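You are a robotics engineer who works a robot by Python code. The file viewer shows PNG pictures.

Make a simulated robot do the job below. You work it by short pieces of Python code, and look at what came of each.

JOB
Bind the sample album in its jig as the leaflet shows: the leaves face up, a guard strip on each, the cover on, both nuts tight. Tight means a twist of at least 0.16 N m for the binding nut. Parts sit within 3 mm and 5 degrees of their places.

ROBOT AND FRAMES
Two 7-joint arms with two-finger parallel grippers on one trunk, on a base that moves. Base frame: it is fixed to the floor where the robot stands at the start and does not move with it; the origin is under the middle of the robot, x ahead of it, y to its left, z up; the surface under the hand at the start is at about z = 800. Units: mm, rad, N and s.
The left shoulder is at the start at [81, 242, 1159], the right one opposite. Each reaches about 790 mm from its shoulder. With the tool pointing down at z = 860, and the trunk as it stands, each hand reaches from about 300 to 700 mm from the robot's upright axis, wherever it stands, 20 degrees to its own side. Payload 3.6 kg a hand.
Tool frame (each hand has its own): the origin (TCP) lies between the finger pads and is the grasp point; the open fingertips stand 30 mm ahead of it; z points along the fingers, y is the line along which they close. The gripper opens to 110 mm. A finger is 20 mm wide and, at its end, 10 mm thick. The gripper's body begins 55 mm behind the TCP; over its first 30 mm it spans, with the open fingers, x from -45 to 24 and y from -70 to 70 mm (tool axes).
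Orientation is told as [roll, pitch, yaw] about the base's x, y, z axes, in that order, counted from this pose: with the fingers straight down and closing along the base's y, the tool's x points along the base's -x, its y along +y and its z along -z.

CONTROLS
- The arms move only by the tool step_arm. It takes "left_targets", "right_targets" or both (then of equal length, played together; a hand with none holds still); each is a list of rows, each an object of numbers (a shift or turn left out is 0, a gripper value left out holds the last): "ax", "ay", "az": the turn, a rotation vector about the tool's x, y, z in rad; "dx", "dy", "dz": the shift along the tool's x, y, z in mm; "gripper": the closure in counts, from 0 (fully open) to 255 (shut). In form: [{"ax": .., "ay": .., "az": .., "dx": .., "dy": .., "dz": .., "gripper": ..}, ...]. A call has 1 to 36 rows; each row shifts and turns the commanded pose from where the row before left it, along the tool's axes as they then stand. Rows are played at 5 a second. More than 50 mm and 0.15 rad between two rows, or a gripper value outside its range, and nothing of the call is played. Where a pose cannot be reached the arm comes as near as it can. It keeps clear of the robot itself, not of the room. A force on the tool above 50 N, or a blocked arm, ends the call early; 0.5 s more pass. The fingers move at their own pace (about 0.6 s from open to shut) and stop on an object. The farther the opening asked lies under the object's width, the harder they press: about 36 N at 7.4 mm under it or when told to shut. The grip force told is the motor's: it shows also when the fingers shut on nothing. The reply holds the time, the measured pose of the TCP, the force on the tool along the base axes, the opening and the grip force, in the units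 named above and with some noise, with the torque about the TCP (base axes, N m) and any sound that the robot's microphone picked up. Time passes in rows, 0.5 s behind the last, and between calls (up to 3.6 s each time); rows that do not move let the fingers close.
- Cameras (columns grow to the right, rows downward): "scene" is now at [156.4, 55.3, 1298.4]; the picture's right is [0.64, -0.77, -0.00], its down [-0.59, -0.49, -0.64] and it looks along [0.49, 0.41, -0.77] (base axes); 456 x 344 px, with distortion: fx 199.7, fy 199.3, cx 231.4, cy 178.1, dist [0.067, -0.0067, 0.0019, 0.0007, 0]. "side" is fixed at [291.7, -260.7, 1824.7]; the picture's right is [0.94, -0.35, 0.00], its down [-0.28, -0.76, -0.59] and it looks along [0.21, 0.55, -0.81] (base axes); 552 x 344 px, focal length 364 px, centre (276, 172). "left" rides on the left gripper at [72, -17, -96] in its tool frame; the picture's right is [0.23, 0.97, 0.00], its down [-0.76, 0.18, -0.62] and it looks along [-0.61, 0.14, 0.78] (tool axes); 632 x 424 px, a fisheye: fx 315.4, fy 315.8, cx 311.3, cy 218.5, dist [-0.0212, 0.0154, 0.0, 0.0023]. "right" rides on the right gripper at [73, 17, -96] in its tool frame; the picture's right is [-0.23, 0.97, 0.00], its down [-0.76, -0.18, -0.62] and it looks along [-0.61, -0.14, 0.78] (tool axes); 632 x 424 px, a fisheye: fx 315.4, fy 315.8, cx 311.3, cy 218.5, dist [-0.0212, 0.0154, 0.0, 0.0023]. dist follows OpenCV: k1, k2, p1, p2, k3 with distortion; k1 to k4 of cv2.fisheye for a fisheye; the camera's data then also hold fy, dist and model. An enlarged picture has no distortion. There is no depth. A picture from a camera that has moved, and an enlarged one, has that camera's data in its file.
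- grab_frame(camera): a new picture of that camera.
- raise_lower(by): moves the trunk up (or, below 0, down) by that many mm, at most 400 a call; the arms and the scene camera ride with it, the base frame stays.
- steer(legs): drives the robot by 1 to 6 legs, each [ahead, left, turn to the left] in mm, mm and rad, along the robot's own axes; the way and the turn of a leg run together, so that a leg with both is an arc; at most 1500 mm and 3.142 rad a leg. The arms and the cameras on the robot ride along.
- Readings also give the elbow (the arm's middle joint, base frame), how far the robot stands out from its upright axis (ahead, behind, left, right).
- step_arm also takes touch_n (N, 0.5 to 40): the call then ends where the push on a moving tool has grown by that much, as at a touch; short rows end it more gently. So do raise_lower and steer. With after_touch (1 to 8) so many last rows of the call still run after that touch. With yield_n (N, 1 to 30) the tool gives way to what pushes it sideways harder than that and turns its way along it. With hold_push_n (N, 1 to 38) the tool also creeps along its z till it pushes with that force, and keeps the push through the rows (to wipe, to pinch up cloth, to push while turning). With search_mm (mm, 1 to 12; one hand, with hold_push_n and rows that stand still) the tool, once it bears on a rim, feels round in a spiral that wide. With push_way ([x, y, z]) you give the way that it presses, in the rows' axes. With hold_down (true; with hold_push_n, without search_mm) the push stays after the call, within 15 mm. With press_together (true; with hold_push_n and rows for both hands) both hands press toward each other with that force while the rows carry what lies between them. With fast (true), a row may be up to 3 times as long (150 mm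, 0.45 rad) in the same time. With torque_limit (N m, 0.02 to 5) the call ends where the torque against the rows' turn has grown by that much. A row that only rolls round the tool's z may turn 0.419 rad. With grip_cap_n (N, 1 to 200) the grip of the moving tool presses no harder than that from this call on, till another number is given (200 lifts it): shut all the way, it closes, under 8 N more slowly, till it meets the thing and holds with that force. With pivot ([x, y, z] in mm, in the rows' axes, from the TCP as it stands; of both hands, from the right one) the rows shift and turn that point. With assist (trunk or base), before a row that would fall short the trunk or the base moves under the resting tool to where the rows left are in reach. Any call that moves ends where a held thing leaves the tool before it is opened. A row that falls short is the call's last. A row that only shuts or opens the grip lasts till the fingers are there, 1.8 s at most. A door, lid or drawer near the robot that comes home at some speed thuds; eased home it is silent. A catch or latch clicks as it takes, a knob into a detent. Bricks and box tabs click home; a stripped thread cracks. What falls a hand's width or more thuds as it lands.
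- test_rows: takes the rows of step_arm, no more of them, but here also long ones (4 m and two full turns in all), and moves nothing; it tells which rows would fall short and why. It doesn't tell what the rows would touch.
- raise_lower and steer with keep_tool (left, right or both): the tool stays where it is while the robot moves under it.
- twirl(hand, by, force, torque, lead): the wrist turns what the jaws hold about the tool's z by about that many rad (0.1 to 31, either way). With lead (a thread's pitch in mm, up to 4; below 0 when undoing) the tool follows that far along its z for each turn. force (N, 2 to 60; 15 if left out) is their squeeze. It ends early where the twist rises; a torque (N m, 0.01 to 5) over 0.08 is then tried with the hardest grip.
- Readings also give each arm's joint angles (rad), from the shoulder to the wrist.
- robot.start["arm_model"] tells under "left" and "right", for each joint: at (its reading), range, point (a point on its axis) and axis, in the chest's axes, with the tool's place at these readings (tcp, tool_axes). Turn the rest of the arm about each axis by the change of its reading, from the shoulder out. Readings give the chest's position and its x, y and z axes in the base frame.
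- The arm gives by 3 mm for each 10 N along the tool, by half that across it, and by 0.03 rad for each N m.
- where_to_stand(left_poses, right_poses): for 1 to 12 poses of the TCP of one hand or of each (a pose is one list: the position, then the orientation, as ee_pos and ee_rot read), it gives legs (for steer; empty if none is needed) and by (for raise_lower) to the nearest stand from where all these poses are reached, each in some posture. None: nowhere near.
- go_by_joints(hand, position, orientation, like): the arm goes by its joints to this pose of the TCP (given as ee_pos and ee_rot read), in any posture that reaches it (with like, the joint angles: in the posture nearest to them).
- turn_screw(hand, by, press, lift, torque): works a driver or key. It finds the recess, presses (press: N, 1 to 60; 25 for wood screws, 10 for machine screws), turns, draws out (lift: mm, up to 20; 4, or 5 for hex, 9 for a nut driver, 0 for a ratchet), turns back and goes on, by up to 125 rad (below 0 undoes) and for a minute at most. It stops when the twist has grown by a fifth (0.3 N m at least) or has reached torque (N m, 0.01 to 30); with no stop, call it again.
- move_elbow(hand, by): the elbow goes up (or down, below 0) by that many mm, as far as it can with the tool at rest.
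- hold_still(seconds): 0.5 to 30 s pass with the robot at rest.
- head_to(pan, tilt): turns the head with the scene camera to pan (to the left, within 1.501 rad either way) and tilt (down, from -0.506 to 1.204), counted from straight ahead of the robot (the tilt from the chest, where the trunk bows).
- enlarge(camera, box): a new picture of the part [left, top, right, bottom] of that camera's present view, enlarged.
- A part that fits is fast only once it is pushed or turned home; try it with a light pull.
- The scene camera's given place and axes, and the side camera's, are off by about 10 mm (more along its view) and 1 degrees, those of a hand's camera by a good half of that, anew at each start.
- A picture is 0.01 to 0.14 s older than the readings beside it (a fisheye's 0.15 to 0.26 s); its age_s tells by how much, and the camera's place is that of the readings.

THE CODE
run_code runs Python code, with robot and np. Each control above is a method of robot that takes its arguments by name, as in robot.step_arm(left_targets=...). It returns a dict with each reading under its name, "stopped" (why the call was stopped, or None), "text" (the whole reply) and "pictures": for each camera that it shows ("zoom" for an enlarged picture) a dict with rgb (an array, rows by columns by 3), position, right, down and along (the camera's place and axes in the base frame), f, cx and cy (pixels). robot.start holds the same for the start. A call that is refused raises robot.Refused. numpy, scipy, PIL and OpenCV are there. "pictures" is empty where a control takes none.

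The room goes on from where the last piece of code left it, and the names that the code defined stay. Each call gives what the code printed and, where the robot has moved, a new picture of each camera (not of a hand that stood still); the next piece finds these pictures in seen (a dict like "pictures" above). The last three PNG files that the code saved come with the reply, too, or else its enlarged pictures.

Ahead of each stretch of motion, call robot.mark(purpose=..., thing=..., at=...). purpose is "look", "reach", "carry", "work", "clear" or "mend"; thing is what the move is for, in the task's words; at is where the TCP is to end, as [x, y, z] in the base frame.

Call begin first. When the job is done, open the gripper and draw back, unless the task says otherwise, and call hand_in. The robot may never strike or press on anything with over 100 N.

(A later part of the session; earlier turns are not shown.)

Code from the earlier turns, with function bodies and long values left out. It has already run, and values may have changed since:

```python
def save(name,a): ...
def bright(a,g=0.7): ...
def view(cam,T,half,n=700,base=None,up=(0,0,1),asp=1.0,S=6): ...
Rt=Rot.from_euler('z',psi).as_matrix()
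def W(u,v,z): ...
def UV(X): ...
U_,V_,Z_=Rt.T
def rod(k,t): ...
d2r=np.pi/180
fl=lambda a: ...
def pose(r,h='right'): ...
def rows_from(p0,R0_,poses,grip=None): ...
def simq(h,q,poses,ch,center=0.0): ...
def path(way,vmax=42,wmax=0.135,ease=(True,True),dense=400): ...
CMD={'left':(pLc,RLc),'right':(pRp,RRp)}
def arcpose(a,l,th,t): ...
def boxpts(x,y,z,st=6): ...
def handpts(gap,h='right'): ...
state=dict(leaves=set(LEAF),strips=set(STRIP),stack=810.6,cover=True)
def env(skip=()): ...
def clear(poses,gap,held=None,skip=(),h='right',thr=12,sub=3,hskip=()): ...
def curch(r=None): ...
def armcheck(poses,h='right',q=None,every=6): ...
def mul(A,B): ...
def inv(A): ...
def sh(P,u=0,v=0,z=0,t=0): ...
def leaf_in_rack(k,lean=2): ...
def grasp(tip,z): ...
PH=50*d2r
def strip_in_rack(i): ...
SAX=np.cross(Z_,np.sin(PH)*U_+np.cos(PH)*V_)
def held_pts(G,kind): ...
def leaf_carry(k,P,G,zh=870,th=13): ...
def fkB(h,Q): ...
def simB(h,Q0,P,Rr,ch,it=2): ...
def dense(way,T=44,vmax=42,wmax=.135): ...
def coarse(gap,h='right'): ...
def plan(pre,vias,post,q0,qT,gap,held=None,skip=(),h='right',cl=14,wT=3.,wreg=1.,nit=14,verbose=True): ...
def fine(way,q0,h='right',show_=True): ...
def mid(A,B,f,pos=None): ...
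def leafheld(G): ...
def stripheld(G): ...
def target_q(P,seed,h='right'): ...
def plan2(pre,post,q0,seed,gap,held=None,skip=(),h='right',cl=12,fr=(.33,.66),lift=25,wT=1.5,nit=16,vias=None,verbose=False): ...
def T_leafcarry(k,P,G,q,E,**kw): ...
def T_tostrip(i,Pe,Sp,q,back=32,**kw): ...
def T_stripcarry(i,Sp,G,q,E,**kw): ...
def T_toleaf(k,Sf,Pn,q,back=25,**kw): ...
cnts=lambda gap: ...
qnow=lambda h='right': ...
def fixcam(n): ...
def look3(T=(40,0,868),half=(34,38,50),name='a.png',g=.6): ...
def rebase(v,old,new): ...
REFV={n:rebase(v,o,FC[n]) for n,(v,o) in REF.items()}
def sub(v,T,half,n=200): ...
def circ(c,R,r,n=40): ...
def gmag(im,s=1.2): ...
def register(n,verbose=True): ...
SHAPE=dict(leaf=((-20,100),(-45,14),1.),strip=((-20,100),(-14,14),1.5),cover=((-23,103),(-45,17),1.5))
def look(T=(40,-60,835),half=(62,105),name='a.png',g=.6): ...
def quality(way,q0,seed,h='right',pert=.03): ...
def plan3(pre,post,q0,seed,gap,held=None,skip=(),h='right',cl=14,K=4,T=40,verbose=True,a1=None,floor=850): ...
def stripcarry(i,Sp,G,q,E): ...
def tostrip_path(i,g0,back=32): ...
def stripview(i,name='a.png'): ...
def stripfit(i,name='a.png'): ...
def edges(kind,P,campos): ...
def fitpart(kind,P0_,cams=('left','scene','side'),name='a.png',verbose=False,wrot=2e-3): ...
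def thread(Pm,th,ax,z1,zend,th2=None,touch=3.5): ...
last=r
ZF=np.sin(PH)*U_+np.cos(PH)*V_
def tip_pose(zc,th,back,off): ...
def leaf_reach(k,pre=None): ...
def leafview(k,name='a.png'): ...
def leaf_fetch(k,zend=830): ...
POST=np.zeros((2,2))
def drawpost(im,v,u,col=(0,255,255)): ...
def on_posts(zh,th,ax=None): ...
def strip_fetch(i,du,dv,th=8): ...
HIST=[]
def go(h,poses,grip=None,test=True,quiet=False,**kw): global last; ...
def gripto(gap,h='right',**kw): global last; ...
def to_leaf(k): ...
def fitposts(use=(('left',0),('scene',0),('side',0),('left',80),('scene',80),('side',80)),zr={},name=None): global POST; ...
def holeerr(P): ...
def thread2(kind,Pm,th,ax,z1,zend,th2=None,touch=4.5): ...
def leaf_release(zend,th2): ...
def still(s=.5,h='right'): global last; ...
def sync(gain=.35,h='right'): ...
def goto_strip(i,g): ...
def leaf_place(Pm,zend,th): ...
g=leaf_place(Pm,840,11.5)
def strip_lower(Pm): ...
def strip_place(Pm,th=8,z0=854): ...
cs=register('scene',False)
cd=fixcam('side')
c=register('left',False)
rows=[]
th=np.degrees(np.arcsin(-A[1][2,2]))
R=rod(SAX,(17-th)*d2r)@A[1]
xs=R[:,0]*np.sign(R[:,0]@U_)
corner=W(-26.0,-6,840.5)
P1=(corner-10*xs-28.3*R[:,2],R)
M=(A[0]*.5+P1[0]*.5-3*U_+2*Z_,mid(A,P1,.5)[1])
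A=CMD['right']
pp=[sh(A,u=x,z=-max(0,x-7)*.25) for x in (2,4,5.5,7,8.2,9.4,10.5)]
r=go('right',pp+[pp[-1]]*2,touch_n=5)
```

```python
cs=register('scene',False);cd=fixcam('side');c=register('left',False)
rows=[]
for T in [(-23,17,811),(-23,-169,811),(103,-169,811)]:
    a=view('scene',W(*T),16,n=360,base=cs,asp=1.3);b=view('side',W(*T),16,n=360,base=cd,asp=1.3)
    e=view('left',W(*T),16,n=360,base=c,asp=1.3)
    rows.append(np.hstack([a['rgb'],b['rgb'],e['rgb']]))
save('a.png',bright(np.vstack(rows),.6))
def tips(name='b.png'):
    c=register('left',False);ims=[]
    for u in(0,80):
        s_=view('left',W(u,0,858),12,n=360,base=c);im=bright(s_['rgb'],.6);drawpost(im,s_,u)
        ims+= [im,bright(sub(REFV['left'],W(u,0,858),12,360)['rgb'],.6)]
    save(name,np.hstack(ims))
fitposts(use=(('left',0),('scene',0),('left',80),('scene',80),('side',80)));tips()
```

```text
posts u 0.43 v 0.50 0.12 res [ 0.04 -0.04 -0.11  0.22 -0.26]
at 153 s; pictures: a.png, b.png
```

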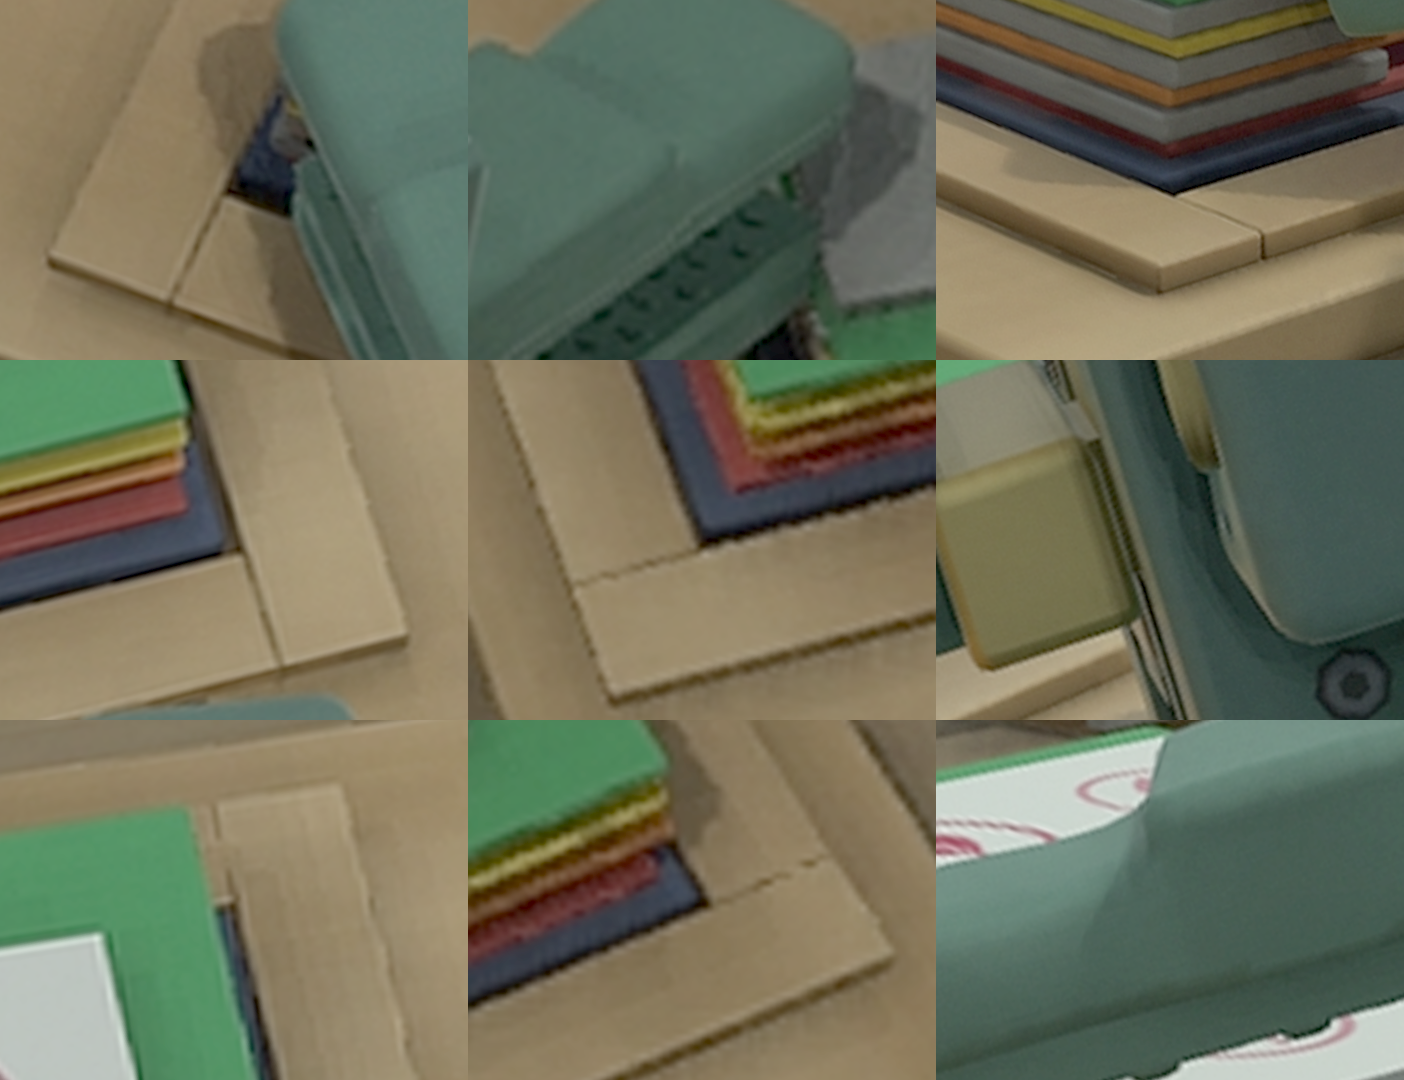

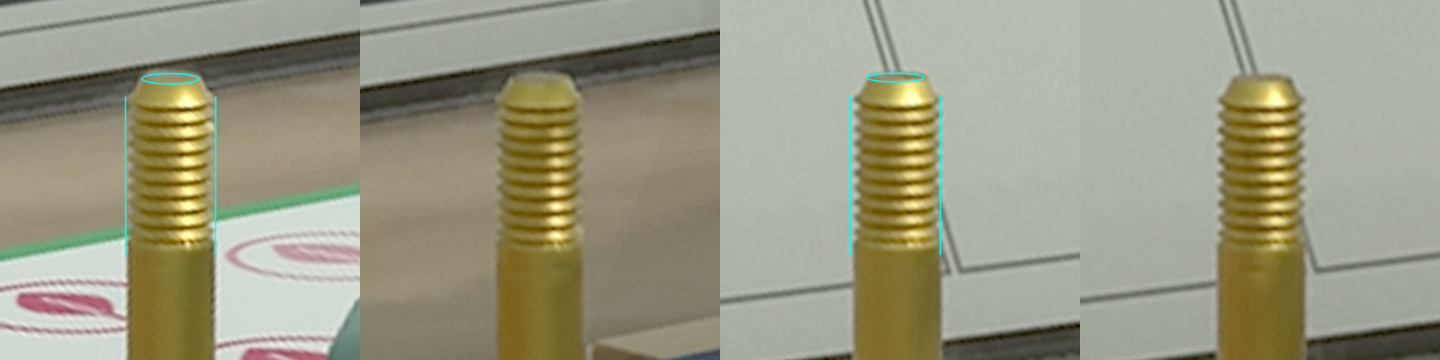

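```python
sync(.4);to_leaf('t')
```

```text
plan3 cost 7.6 its 9 smin 0.16 [[-29, -38, 879], [44, -45, 897], [92, -13, 918], [140, 20, 924], [183, 48, 924]]
  quality [ 0.26  0.24  0.27 20.  ]
   {('finger', 'leaf_p_hi'): (5.1, 22)}
t=159.1  tcp [184.2 103.5 902.9] F [0.6 0.1 0.2] gap 20.8 q [ 1.28  0.77 -1.44  1.31 -0.67  0.4  -1.52] err [-1.3 -0.6 -1.7] [-0.003  0.     0.002]
at 159 s; pictures: scene, right, side, a.png, b.png
```

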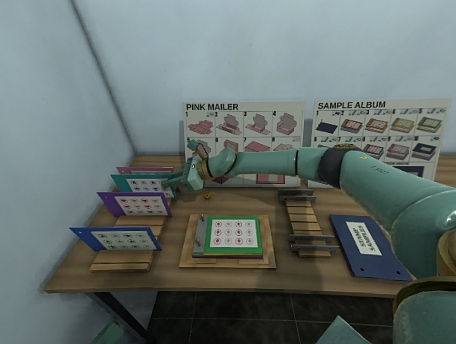

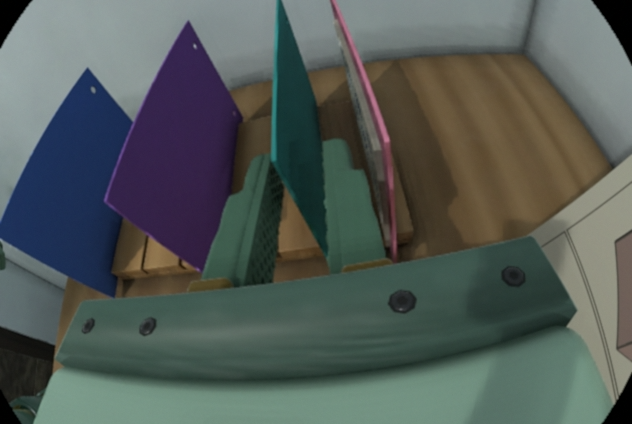

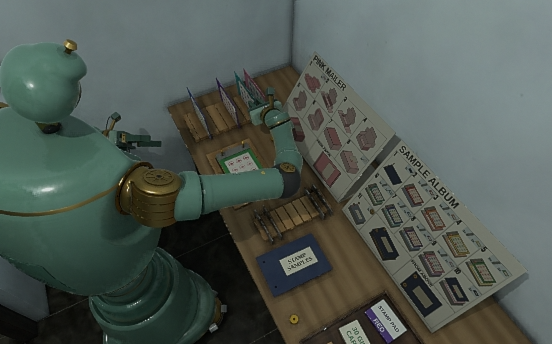

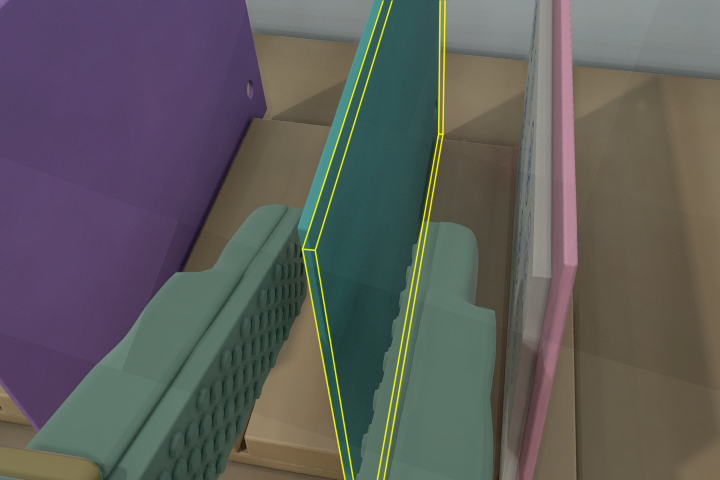

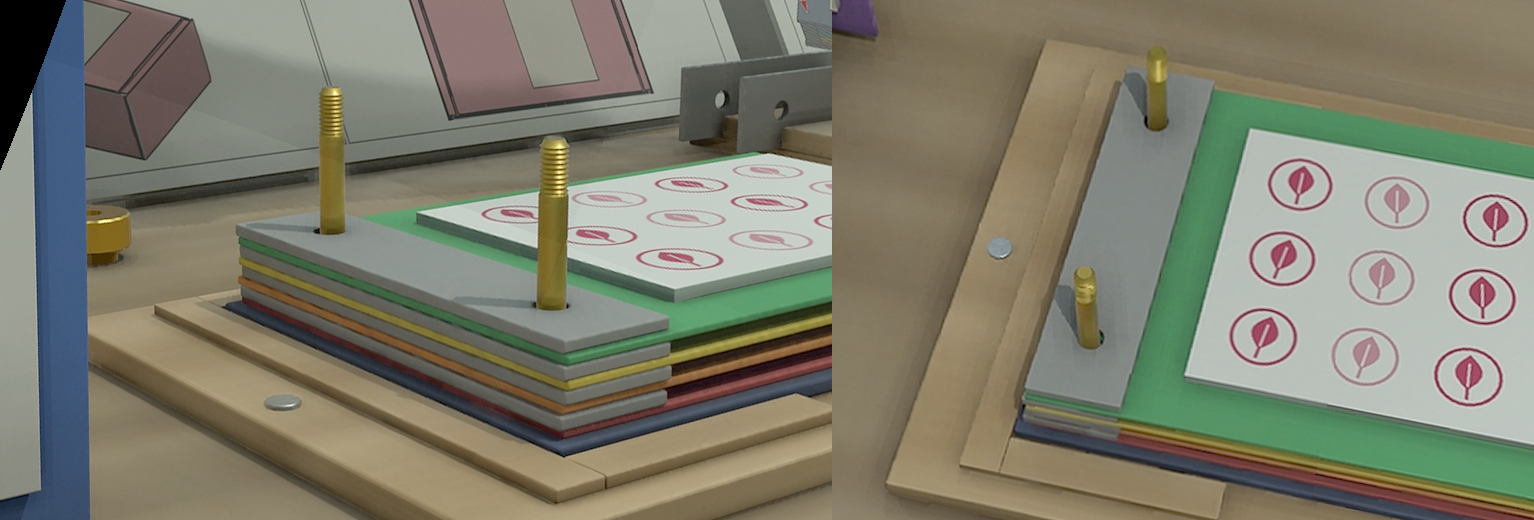

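```python
fitposts(use=(('left',0),('scene',0),('left',80),('scene',80)));print(state)
Pm=leaf_fetch('t',844);print(holeerr(Pm))
```

```text
posts u 0.17 v 0.64 0.21 res [ 0.13 -0.17 -0.15  0.22]
{'leaves': {'p', 'v', 't', 'b'}, 'strips': {1, 2, 7, 8}, 'stack': 829.9999999999999, 'cover': True}
t=159.7 grip: gap 4.1 force 36.0 F [-0.1  0.3 -0.2]
  quality [ 0.79  0.17  0.15 18.  ]
   {('held', 'lrack'): (1.8, 0)}
t=164.0  tcp [  76.5 -159.   913.1] F [-0.1 -0.3 -0.6] gap 4.1 q [ 1.01  1.47 -1.46  1.75 -0.31  1.08 -0.8 ] err [-1.9  1.3 -1.7] [-0.    -0.     0.002]
  holes [ -0.21   3.52 872.29] [ 79.79   2.89 872.67] normal [-0.003  0.234  0.972] score 0.673
[-0.383  2.883  2.679]
at 164 s; pictures: scene, right, side, a.png
```

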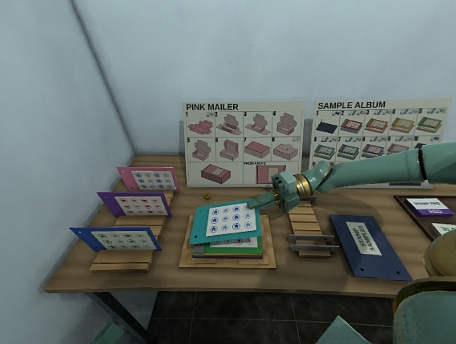

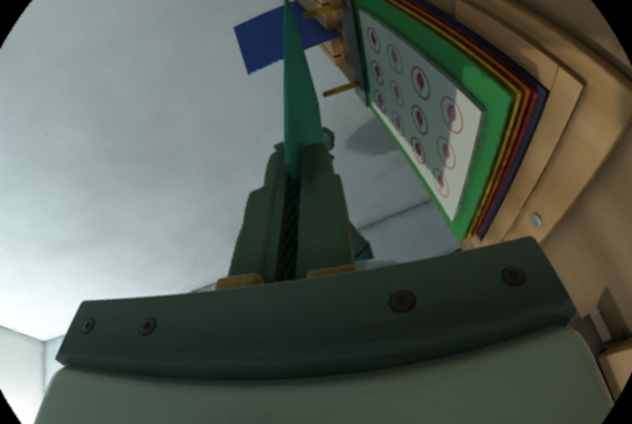

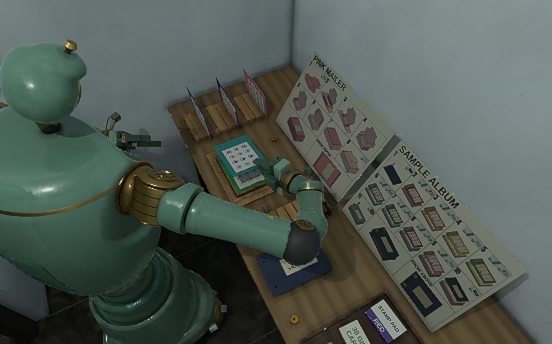

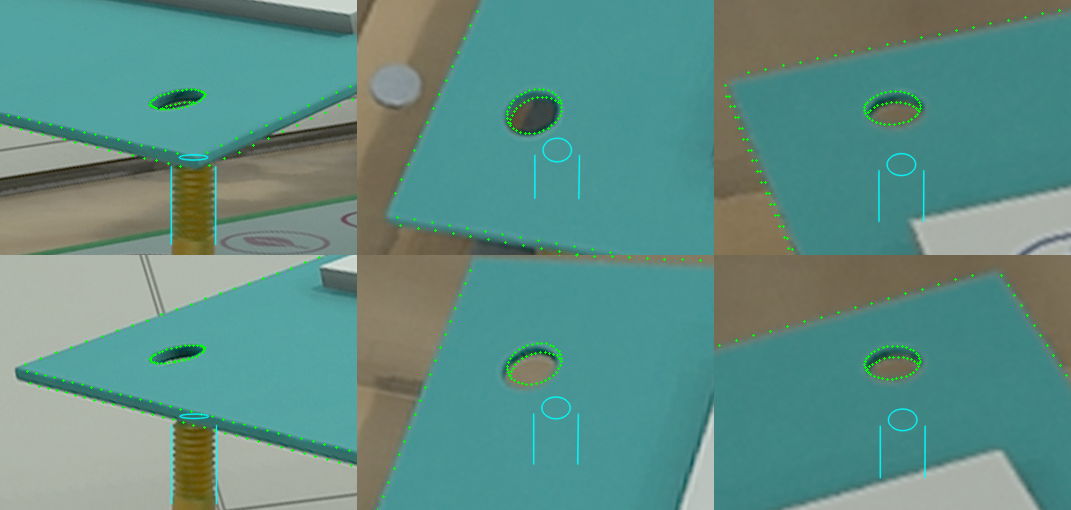

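```python
g=leaf_place(Pm,844,11.5);print(g)
if g is not None: du,dv=goto_strip(2,g);print(du,dv)
```

```text
holes [  2.66  -0.41 867.74] [ 82.66  -0.92 867.54] normal [0.004 0.199 0.98 ] score 0.752
  left over [ 2.49 -1.05 -1.12]
Traceback (most recent call last):
  File "code104", line 1, in <module>
    g=leaf_place(Pm,844,11.5);print(g)
  File "code89", line 3, in leaf_place
    sync(.4);r=thread2('leaf',Pm,th,None,868.2,zend,th,touch=5.5)
               ~~~~~~~^^^^^^^^^^^^^^^^^^^^^^^^^^^^^^^^^^^^^^^^^^^
  File "code80", line 9, in thread2
    Pm=fitpart(kind,on_posts(z1,th,ax),wrot=1e-3);print('  left over',holeerr(Pm).round(2));assert np.abs(holeerr(Pm)).max()<2
                                                                                                   ^^^^^^^^^^^^^^^^^^^^^^^^^^^
AssertionError
at 165 s; pictures: scene, right, side, a.png
```

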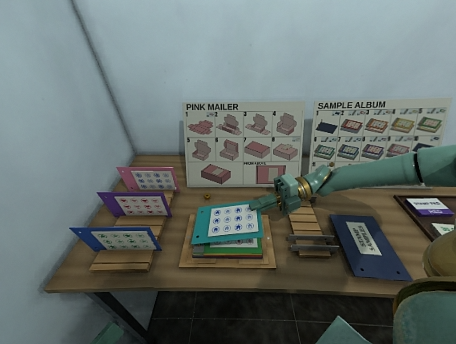

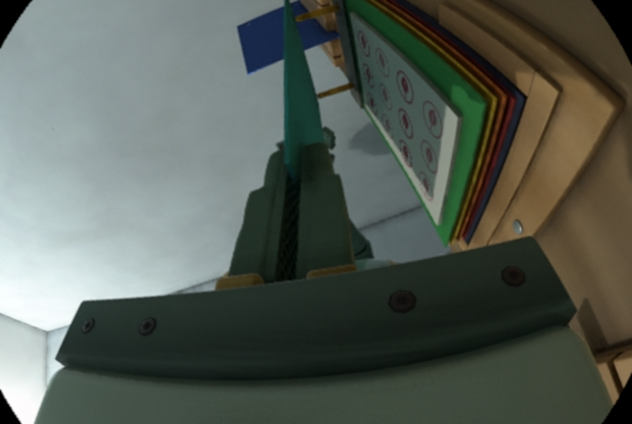

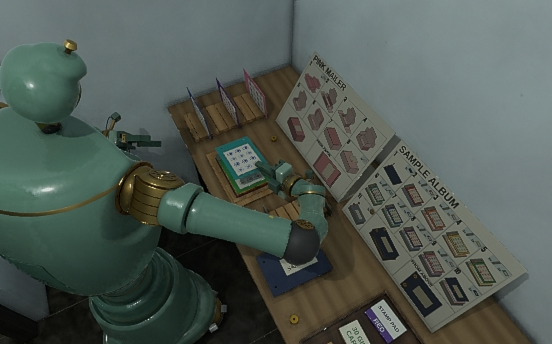

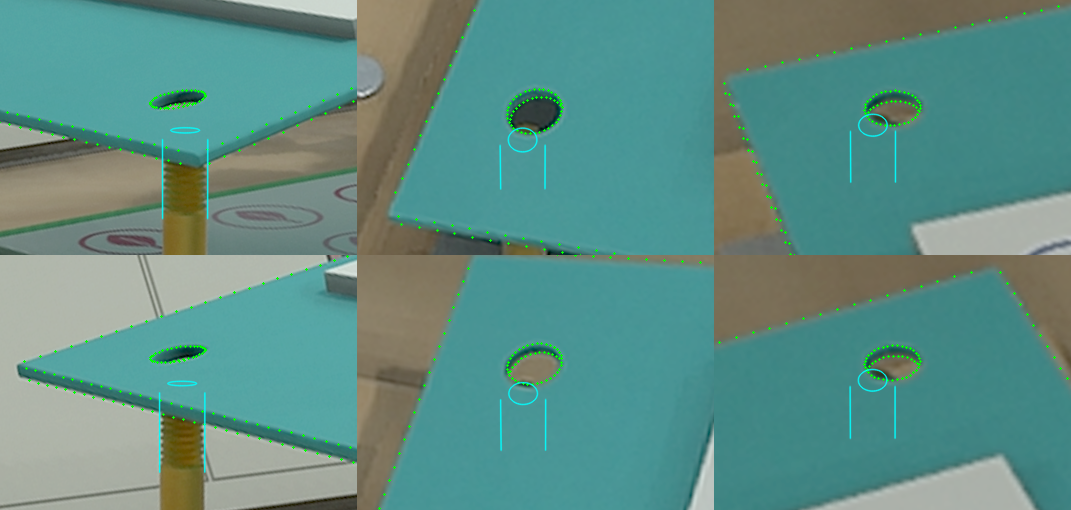

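```python
for h,e in HIST[-14:]: print(e[:3].round(1),(e[3:]*1000).round(1))
print(UV(CMD['right'][0]),UV(pose(last)[0]))
Pm2=fitpart('leaf',on_posts(868.2,11.5),wrot=1e-3)
print(holeerr(Pm2))
```

```text
[-0.3 -0.2 -0.7] [-4.1  4.9  2.7]
[1.2 0.2 2.6] [-4.7 -0.   1.3]
[ 0.5  0.  -0.3] [-4.7  2.6  0.4]
[-1.2 -0.2  0.5] [0.1 2.9 5.9]
[-2.  -0.6  0.8] [-2.5  2.9 -1.5]
[ 0.5  0.6 -0.1] [-1.3 -2.3  0.7]
[-0.3  1.8  1.7] [ 3.9 -5.6 -2.4]
[ 0.6  0.4 -0.4] [ 1.   2.4 -0.4]
[-0.1 -1.2 -0.7] [ 0.4 -2.2 -2.2]
[-0.2 -0.  -0.9] [ 0.3 -3.6 -2.2]
[ 1.6 -0.4  0.1] [-1.2 -2.  -0.3]
[-1.3 -0.6 -1.7] [-3.1  0.3  2.4]
[-1.9  1.3 -1.7] [-0.1 -0.1  1.7]
[ 0.1 -0.1  0.1] [-4.8  1.  -1.9]
[  78.611 -163.828  903.888] [  78.754 -163.904  904.   ]
  holes [  2.65  -0.41 867.74] [ 82.65  -0.91 867.54] normal [0.004 0.199 0.98 ] score 0.748
[ 2.482 -1.051 -1.122]
at 165 s; pictures: a.png
```

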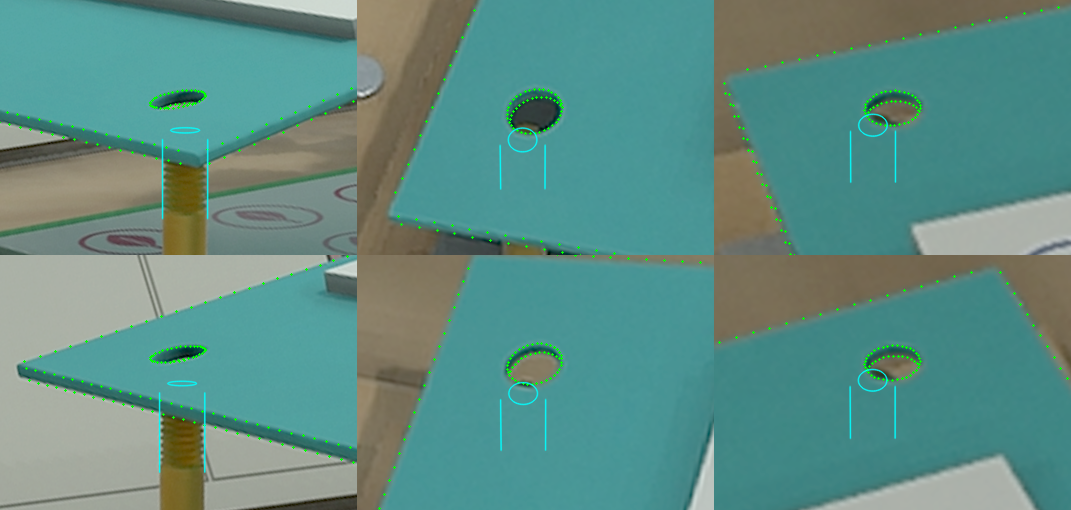

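```python
def thread2(kind,Pm,th,ax,z1,zend,th2=None,touch=4.5,tol=1.6):
    th2=th if th2 is None else th2
    def GE(Pm): return mul(inv(Pm),mid(CMD['right'],pose(last),.65))
    for it in range(2):
        if np.abs(holeerr(Pm)).max()<(.45 if it==0 else tol): break
        T=mul(on_posts(z1,th,ax),GE(Pm))
        r=go('right',path([CMD['right'],T],vmax=4,ease=(False,False))+[T,T],touch_n=touch,quiet=True);assert r['stopped'] is None
        Pm=fitpart(kind,on_posts(z1,th,ax),wrot=1e-3);print('  left over',holeerr(Pm).round(2),HIST[-1][1].round(3))
    assert np.abs(holeerr(Pm)).max()<2.2
    Ge=GE(Pm);z0=UV(Pm[0])[2]
    T1=mul(on_posts(min(z0-.3,z1+1),th,ax),Ge);T2=mul(on_posts(max(z1-(12 if kind!='strip' else 18),zend+1),th,ax),Ge);T3=mul(on_posts(zend,th2,ax),Ge)
    pp=[T1]+path([T1,T2,T3],vmax=5);print('  ',clear(pp[-1:],4,thr=6))
    return go('right',pp+[pp[-1]],touch_n=touch)
def leaf_place(Pm,zend,th):
    r=thread2('leaf',Pm,th,None,868.2,zend,th,touch=5.5)
    if r['stopped'] is not None: return None
    return leaf_release(zend,th)
# one flowing move: correct and go down
Ge=mul(inv(Pm2),mid(CMD['right'],pose(last),.5))
T1=mul(on_posts(867.6,11.5),Ge);T2=mul(on_posts(856,11.5),Ge);T3=mul(on_posts(844,11.5),Ge)
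pp=[T1,T1]+path([T1,T2,T3],vmax=5)
r=go('right',pp+[pp[-1]],touch_n=5.5)
g=None
if r['stopped'] is None:
    g=leaf_release(844,11.5);du,dv=goto_strip(2,g);print(du,dv)
else: Pm=fitpart('leaf',on_posts(UV(mul(pose(last),inv(Ge))[0])[2],11.5))
```

```text
t=167.4  tcp [  77.9 -164.3  880.2] F [-0.6  0.1 -0.6] gap 4.1 q [ 0.94  1.4  -1.48  1.64 -0.27  1.15 -0.95] err [ 1.6 -1.6 -0.3] [-0.002  0.003 -0.002]
  holes [  1.18   0.59 844.56] [ 81.18  -0.02 844.41] normal [0.003 0.192 0.981] score 0.638
  tip z 872.3 open to 58
  rows 16 margins [1.83 0.54 0.62 0.64 2.47 1.56 0.49] dq/row 0.17 elb zmin 1103 end [ 1.13  1.95 -1.95  1.88 -0.32  0.81 -2.51]
{('finger', 'stack'): (5.7, 0)}
t=172.9  tcp [  36.9 -401.4  866.4] F [0.3 0.2 0.1] gap 15.3 q [ 1.08  2.03 -1.87  1.87 -0.37  0.92 -2.52] err [ 1.3 -2.   0.3] [-0.003 -0.001 -0.003]
  posts u 0.62 v 0.46 0.19 res [ 0.05 -0.02 -0.22 -0.14  0.25 -0.11]
  strip seen du 0.15 dv -1.30; reading-cmd [ 0.65 -0.99  0.17]
-0.4983274987128534 -0.30866477331425823
at 173 s; pictures: scene, right, side, b.png, c.png, d.png
```

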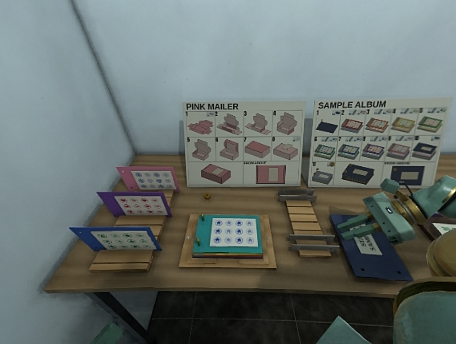

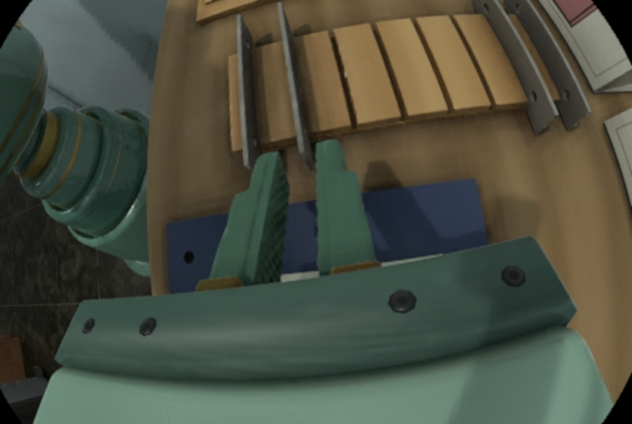

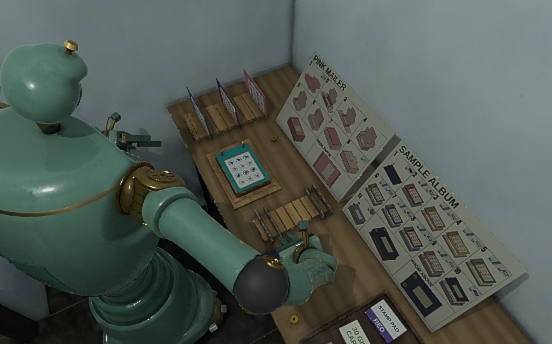

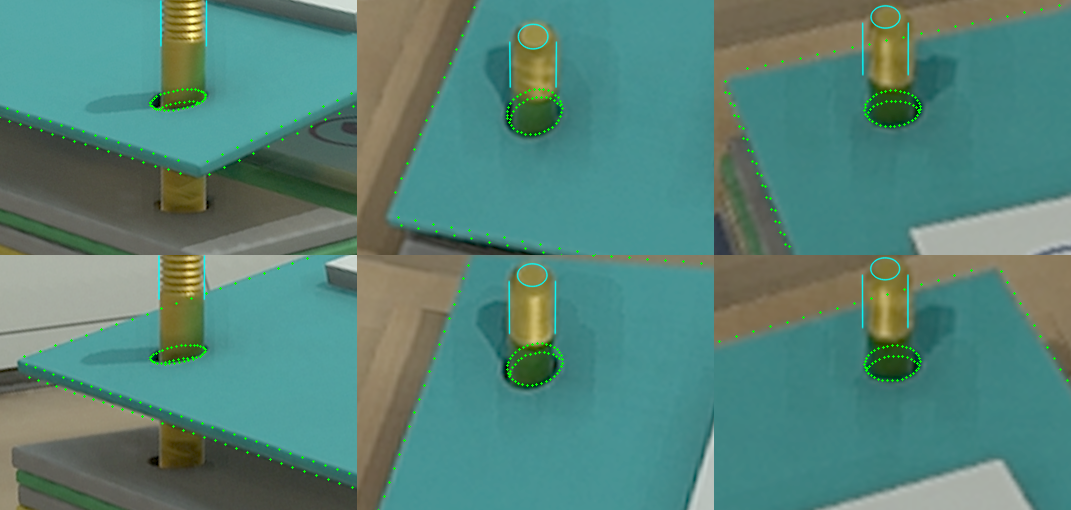

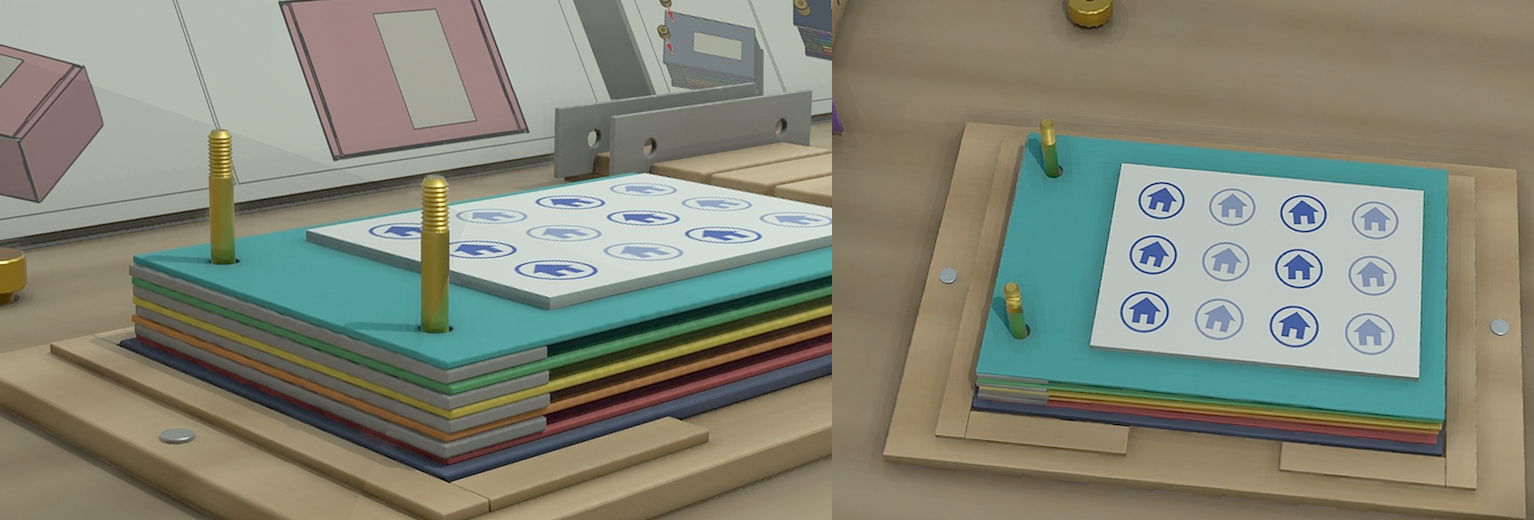

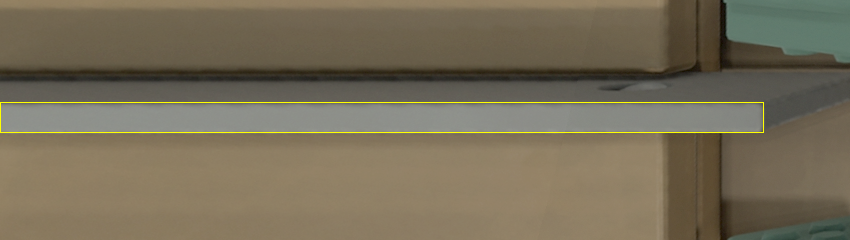

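```python
def strip_lower(Pm,gap=8.):
    A=CMD['right'];tipc=A[0]+30*A[1][:,2];p,R_=pose(last);hz=(R_.T@(Pm[0]-p))[2]-30
    z_act=UV(mul(Pm,(np.array([-8.5,-2.5,0]),np.eye(3)))[0])[2]
    th=np.degrees(np.arcsin(-A[1][2,2]));zc=state['stack']+16.3;th2=th
    while zc+85*np.sin(th2*d2r)-58*np.cos(th2*d2r)<806.5: th2+=.5
    R=rod(SAX,(th2-th)*d2r)@A[1];Pf=(tipc+min(0,zc-z_act)*Z_-(1.0 if hz<6 else 0.3)*ZF-30*R[:,2],R);print('  tip z %.1f -> %.1f pitch %.1f -> %.1f hole ahead %.1f'%(z_act,zc,th,th2,hz))
    pp=[A]+(path([A,Pf],vmax=5,ease=(False,True)) if z_act-zc>1 else [])
    r=go('right',pp+[pp[-1]]*2,grip=cnts(gap),touch_n=6)
    return fitpart('strip',on_posts(state['stack']+12.5,7.5,SAX),wrot=1e-4)
def strip_place(Pm,th=8,zend=852.5):
    z1=868.3+80*np.sin(th*d2r)*np.sin(PH)
    r=thread2('strip',Pm,th,SAX,z1,zend,touch=5)
    if r['stopped'] is not None: return None
    Pm=fitpart('strip',on_posts(zend,th,SAX),wrot=5e-4,name='b.png');assert abs(UV(Pm[0])[2]-zend)<3
    Pw=strip_lower(Pm);look(T=(30,-20,835),half=(55,75),name='c.png');return Pw
Pm=strip_fetch(2,du,dv-.7,th=8);print(holeerr(Pm),HIST[-1][1].round(3))
p,R_=pose(last);print('hole in tool',(R_.T@(Pm[0]-p)).round(1))
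```

```text
t=174.8 grip: gap 2.2 force 36.3 F [-0.2  0.2  0.1]
  plan3 cost 11.0 its 4 smin 0.16 [[44, -308, 871], [83, -131, 888], [94, -9, 901], [73, 22, 910], [19, 16, 911]]
  quality [ 0.27  0.17  0.27 22.  ]
   {('held', 'srack'): (3.0, 0), ('finger', 'postN'): (7.0, 23), ('held', 'postF'): (5.5, 23)}
t=180.1  tcp [-29.2 -23.6 885.7] F [-0.1 -0.1 -0.3] gap 2.1 q [ 0.56  0.78 -1.42  2.3  -0.43 -1.69  0.49] err [ 1.1 -3.4 -0.6] [ 0.005 -0.003 -0.001]
  holes [  0.63  -2.86 880.62] [ 80.19  -3.1  872.23] normal [0.105 0.088 0.991] score 0.568
[-0.206 -3.322 -3.292] [ 1.143 -3.382 -0.634  0.005 -0.003 -0.001]
hole in tool [ 3.3  0.2 36.5]
at 180 s; pictures: scene, right, side, a.png
```

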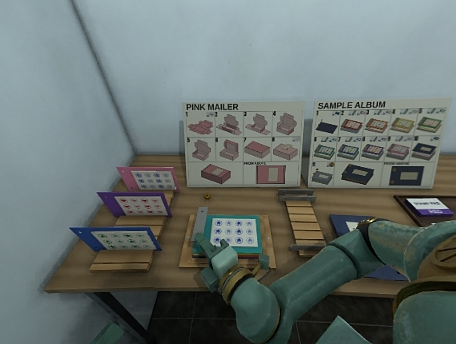

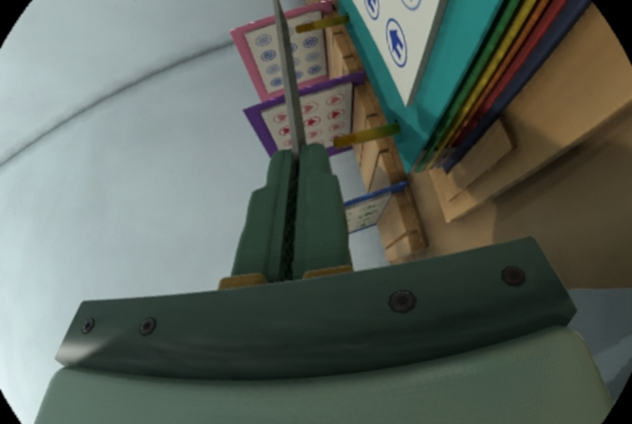

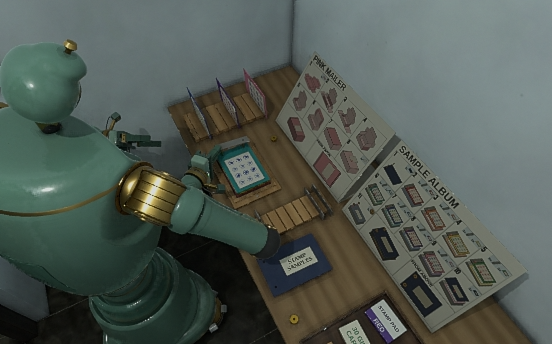

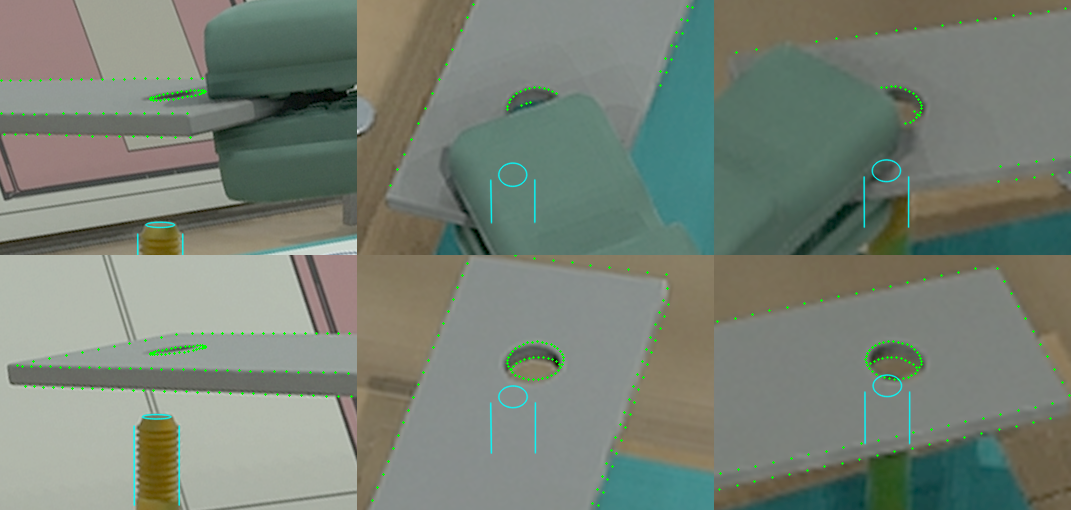

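```python
def thread2(kind,Pm,th,ax,z1,zend,th2=None,touch=4.5,tol=1.9):
    th2=th if th2 is None else th2
    def GE(Pm):
        sync(.35);return mul(inv(Pm),mid(CMD['right'],pose(last),.75))
    for it in range(2):
        if np.abs(holeerr(Pm)).max()<(.45 if it==0 else tol): break
        Ge=GE(Pm);T=mul(on_posts(z1,th,ax),Ge)
        r=go('right',path([CMD['right'],T],vmax=4,ease=(False,False))+[T,T],touch_n=touch,quiet=True);assert r['stopped'] is None
        Pm=fitpart(kind,on_posts(z1,th,ax),wrot=1e-3);print('  left over',holeerr(Pm).round(2),HIST[-1][1].round(3))
    assert np.abs(holeerr(Pm)).max()<2.5
    Ge=GE(Pm);z0=UV(Pm[0])[2]
    T1=mul(on_posts(min(z0-.3,z1+1),th,ax),Ge);T2=mul(on_posts(max(z1-(12 if kind!='strip' else 18),zend+1),th,ax),Ge);T3=mul(on_posts(zend,th2,ax),Ge)
    pp=[T1]+path([T1,T2,T3],vmax=5);print('  ',clear(pp[-1:],4,thr=6))
    return go('right',pp+[pp[-1]],touch_n=touch)
Pw=strip_place(Pm,8,852.5)
```

```text
holes [  1.17  -0.21 877.13] [ 80.72  -0.25 868.72] normal [0.105 0.087 0.991] score 0.621
  left over [ 0.33 -0.67 -0.45] [-0.058 -0.661  1.607  0.002 -0.002  0.   ]
   {('finger', 'postN'): (0.7, 0)}
t=183.0 stopped in row 7 (right hand): the force on the tool changed by as much as was asked; the commanded pose now lies on the row's line, as far along as the tool got tcp [-28.7 -18.7 870.3] F [-0.2  0.6  1.1] gap 2.1 q [ 0.56  0.76 -1.44  2.24 -0.45 -1.67  0.52] err [ 0.8  0.8 -0. ] [0.002 0.006 0.003]
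at 183 s; pictures: scene, right, side, a.png
```

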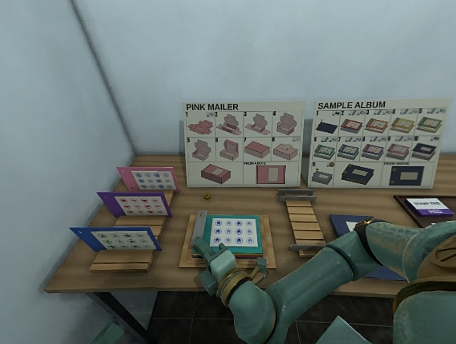

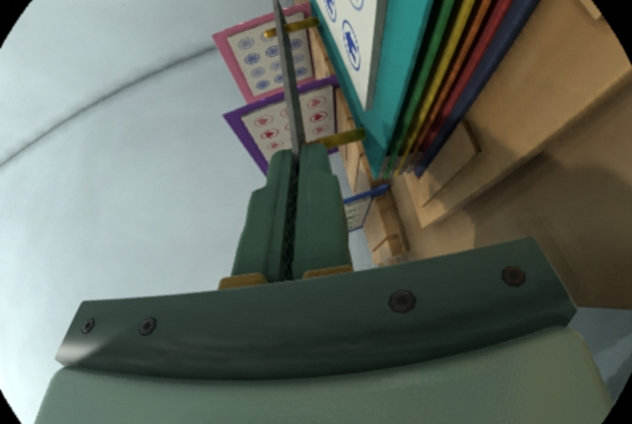

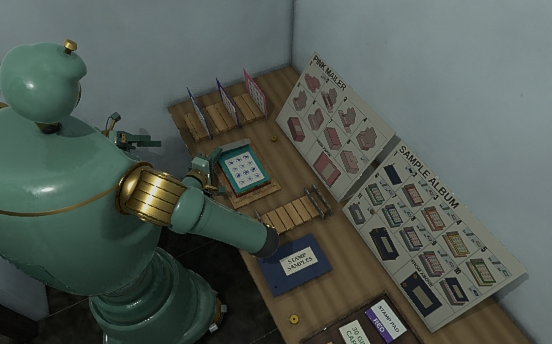

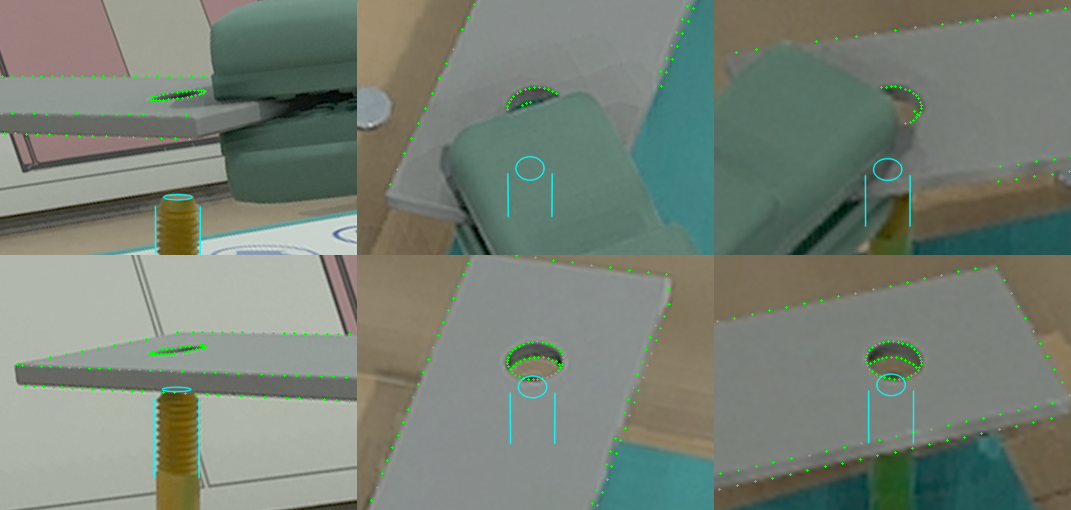

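```python
Pm=fitpart('strip',on_posts(865.5,8,SAX),wrot=5e-4);print(holeerr(Pm));print(last['right_torque'],last.get('right_mean force'))
look(T=(30,-10,850),half=(35,55),name='c.png')
```

```text
holes [  1.31   1.14 863.  ] [ 80.81   0.96 854.12] normal [0.111 0.087 0.99 ] score 0.642
[0.439 0.678 0.768]
[0.02, 0.03, 0.01] None
at 183 s; pictures: a.png, c.png
```

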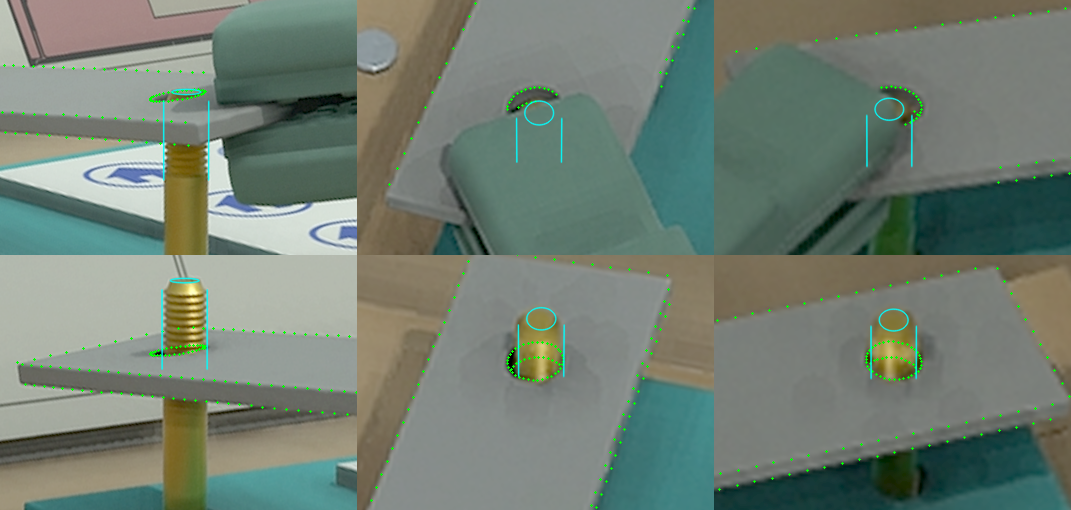

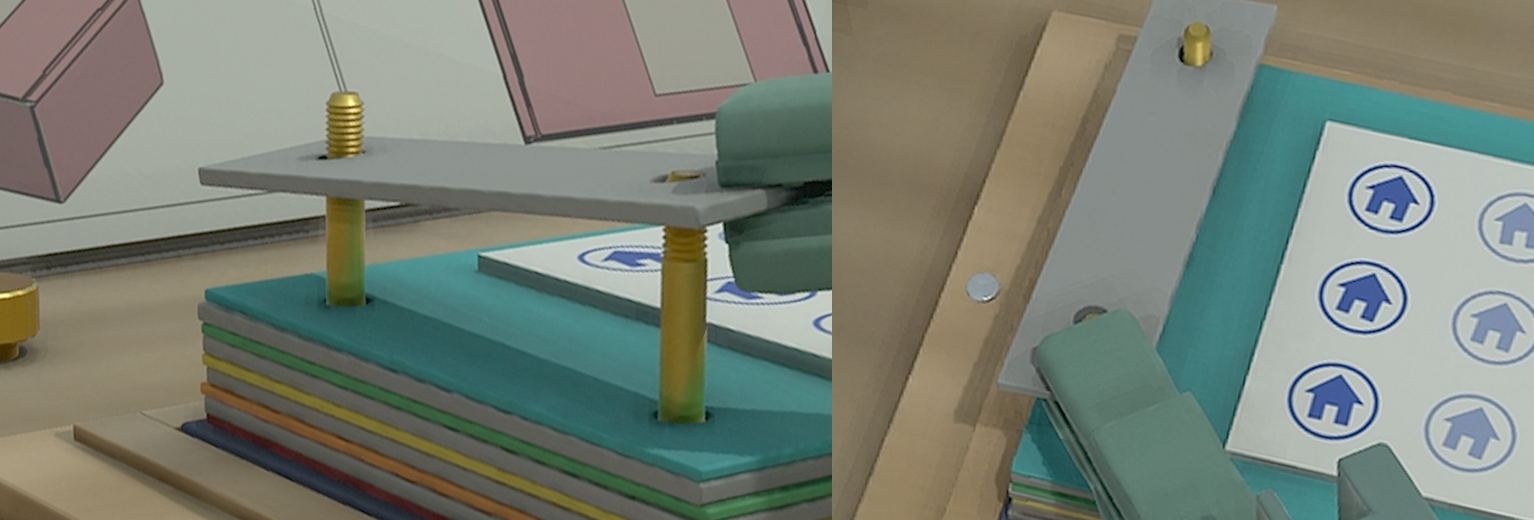

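```python
def strip_down(Pm,th=8,zend=852.5):
    sync(.6);Ge=mul(inv(Pm),mid(CMD['right'],pose(last),.5));z0=UV(Pm[0])[2]
    T1=mul(on_posts(z0-.5,th,SAX),Ge);T3=mul(on_posts(zend,th,SAX),Ge)
    pp=[T1]+path([T1,T3],vmax=4)
    r=go('right',pp+[pp[-1]],touch_n=6)
    if r['stopped'] is not None: return None
    Pm=fitpart('strip',on_posts(zend,th,SAX),wrot=5e-4,name='b.png');assert abs(UV(Pm[0])[2]-zend)<3
    Pw=strip_lower(Pm);look(T=(30,-20,835),half=(55,75),name='c.png');return Pw
Pw=strip_down(Pm)
```

```text
t=184.6  tcp [-28.8 -18.2 858.6] F [-0.2 -0.5  0.4] gap 2.1 q [ 0.55  0.75 -1.45  2.2  -0.48 -1.66  0.54] err [ 0.5  1.3 -1.1] [-0.003  0.     0.   ]
  holes [  1.01   0.8  852.45] [ 80.56   0.47 844.06] normal [0.105 0.086 0.991] score 0.615
  tip z 853.6 -> 848.1 pitch 7.9 -> 10.9 hole ahead 5.6
t=186.3  tcp [-30.2 -18.3 854.5] F [ 0.2 -0.2 -0.1] gap 8.1 q [ 0.55  0.75 -1.44  2.22 -0.42 -1.66  0.51] err [-0.2  1.7 -1.3] [-0.002 -0.001  0.001]
  holes [  0.91   0.42 845.05] [ 80.52   0.83 837.16] normal [0.098 0.111 0.989] score 0.611
at 186 s; pictures: scene, right, side, b.png, a.png, c.png
```

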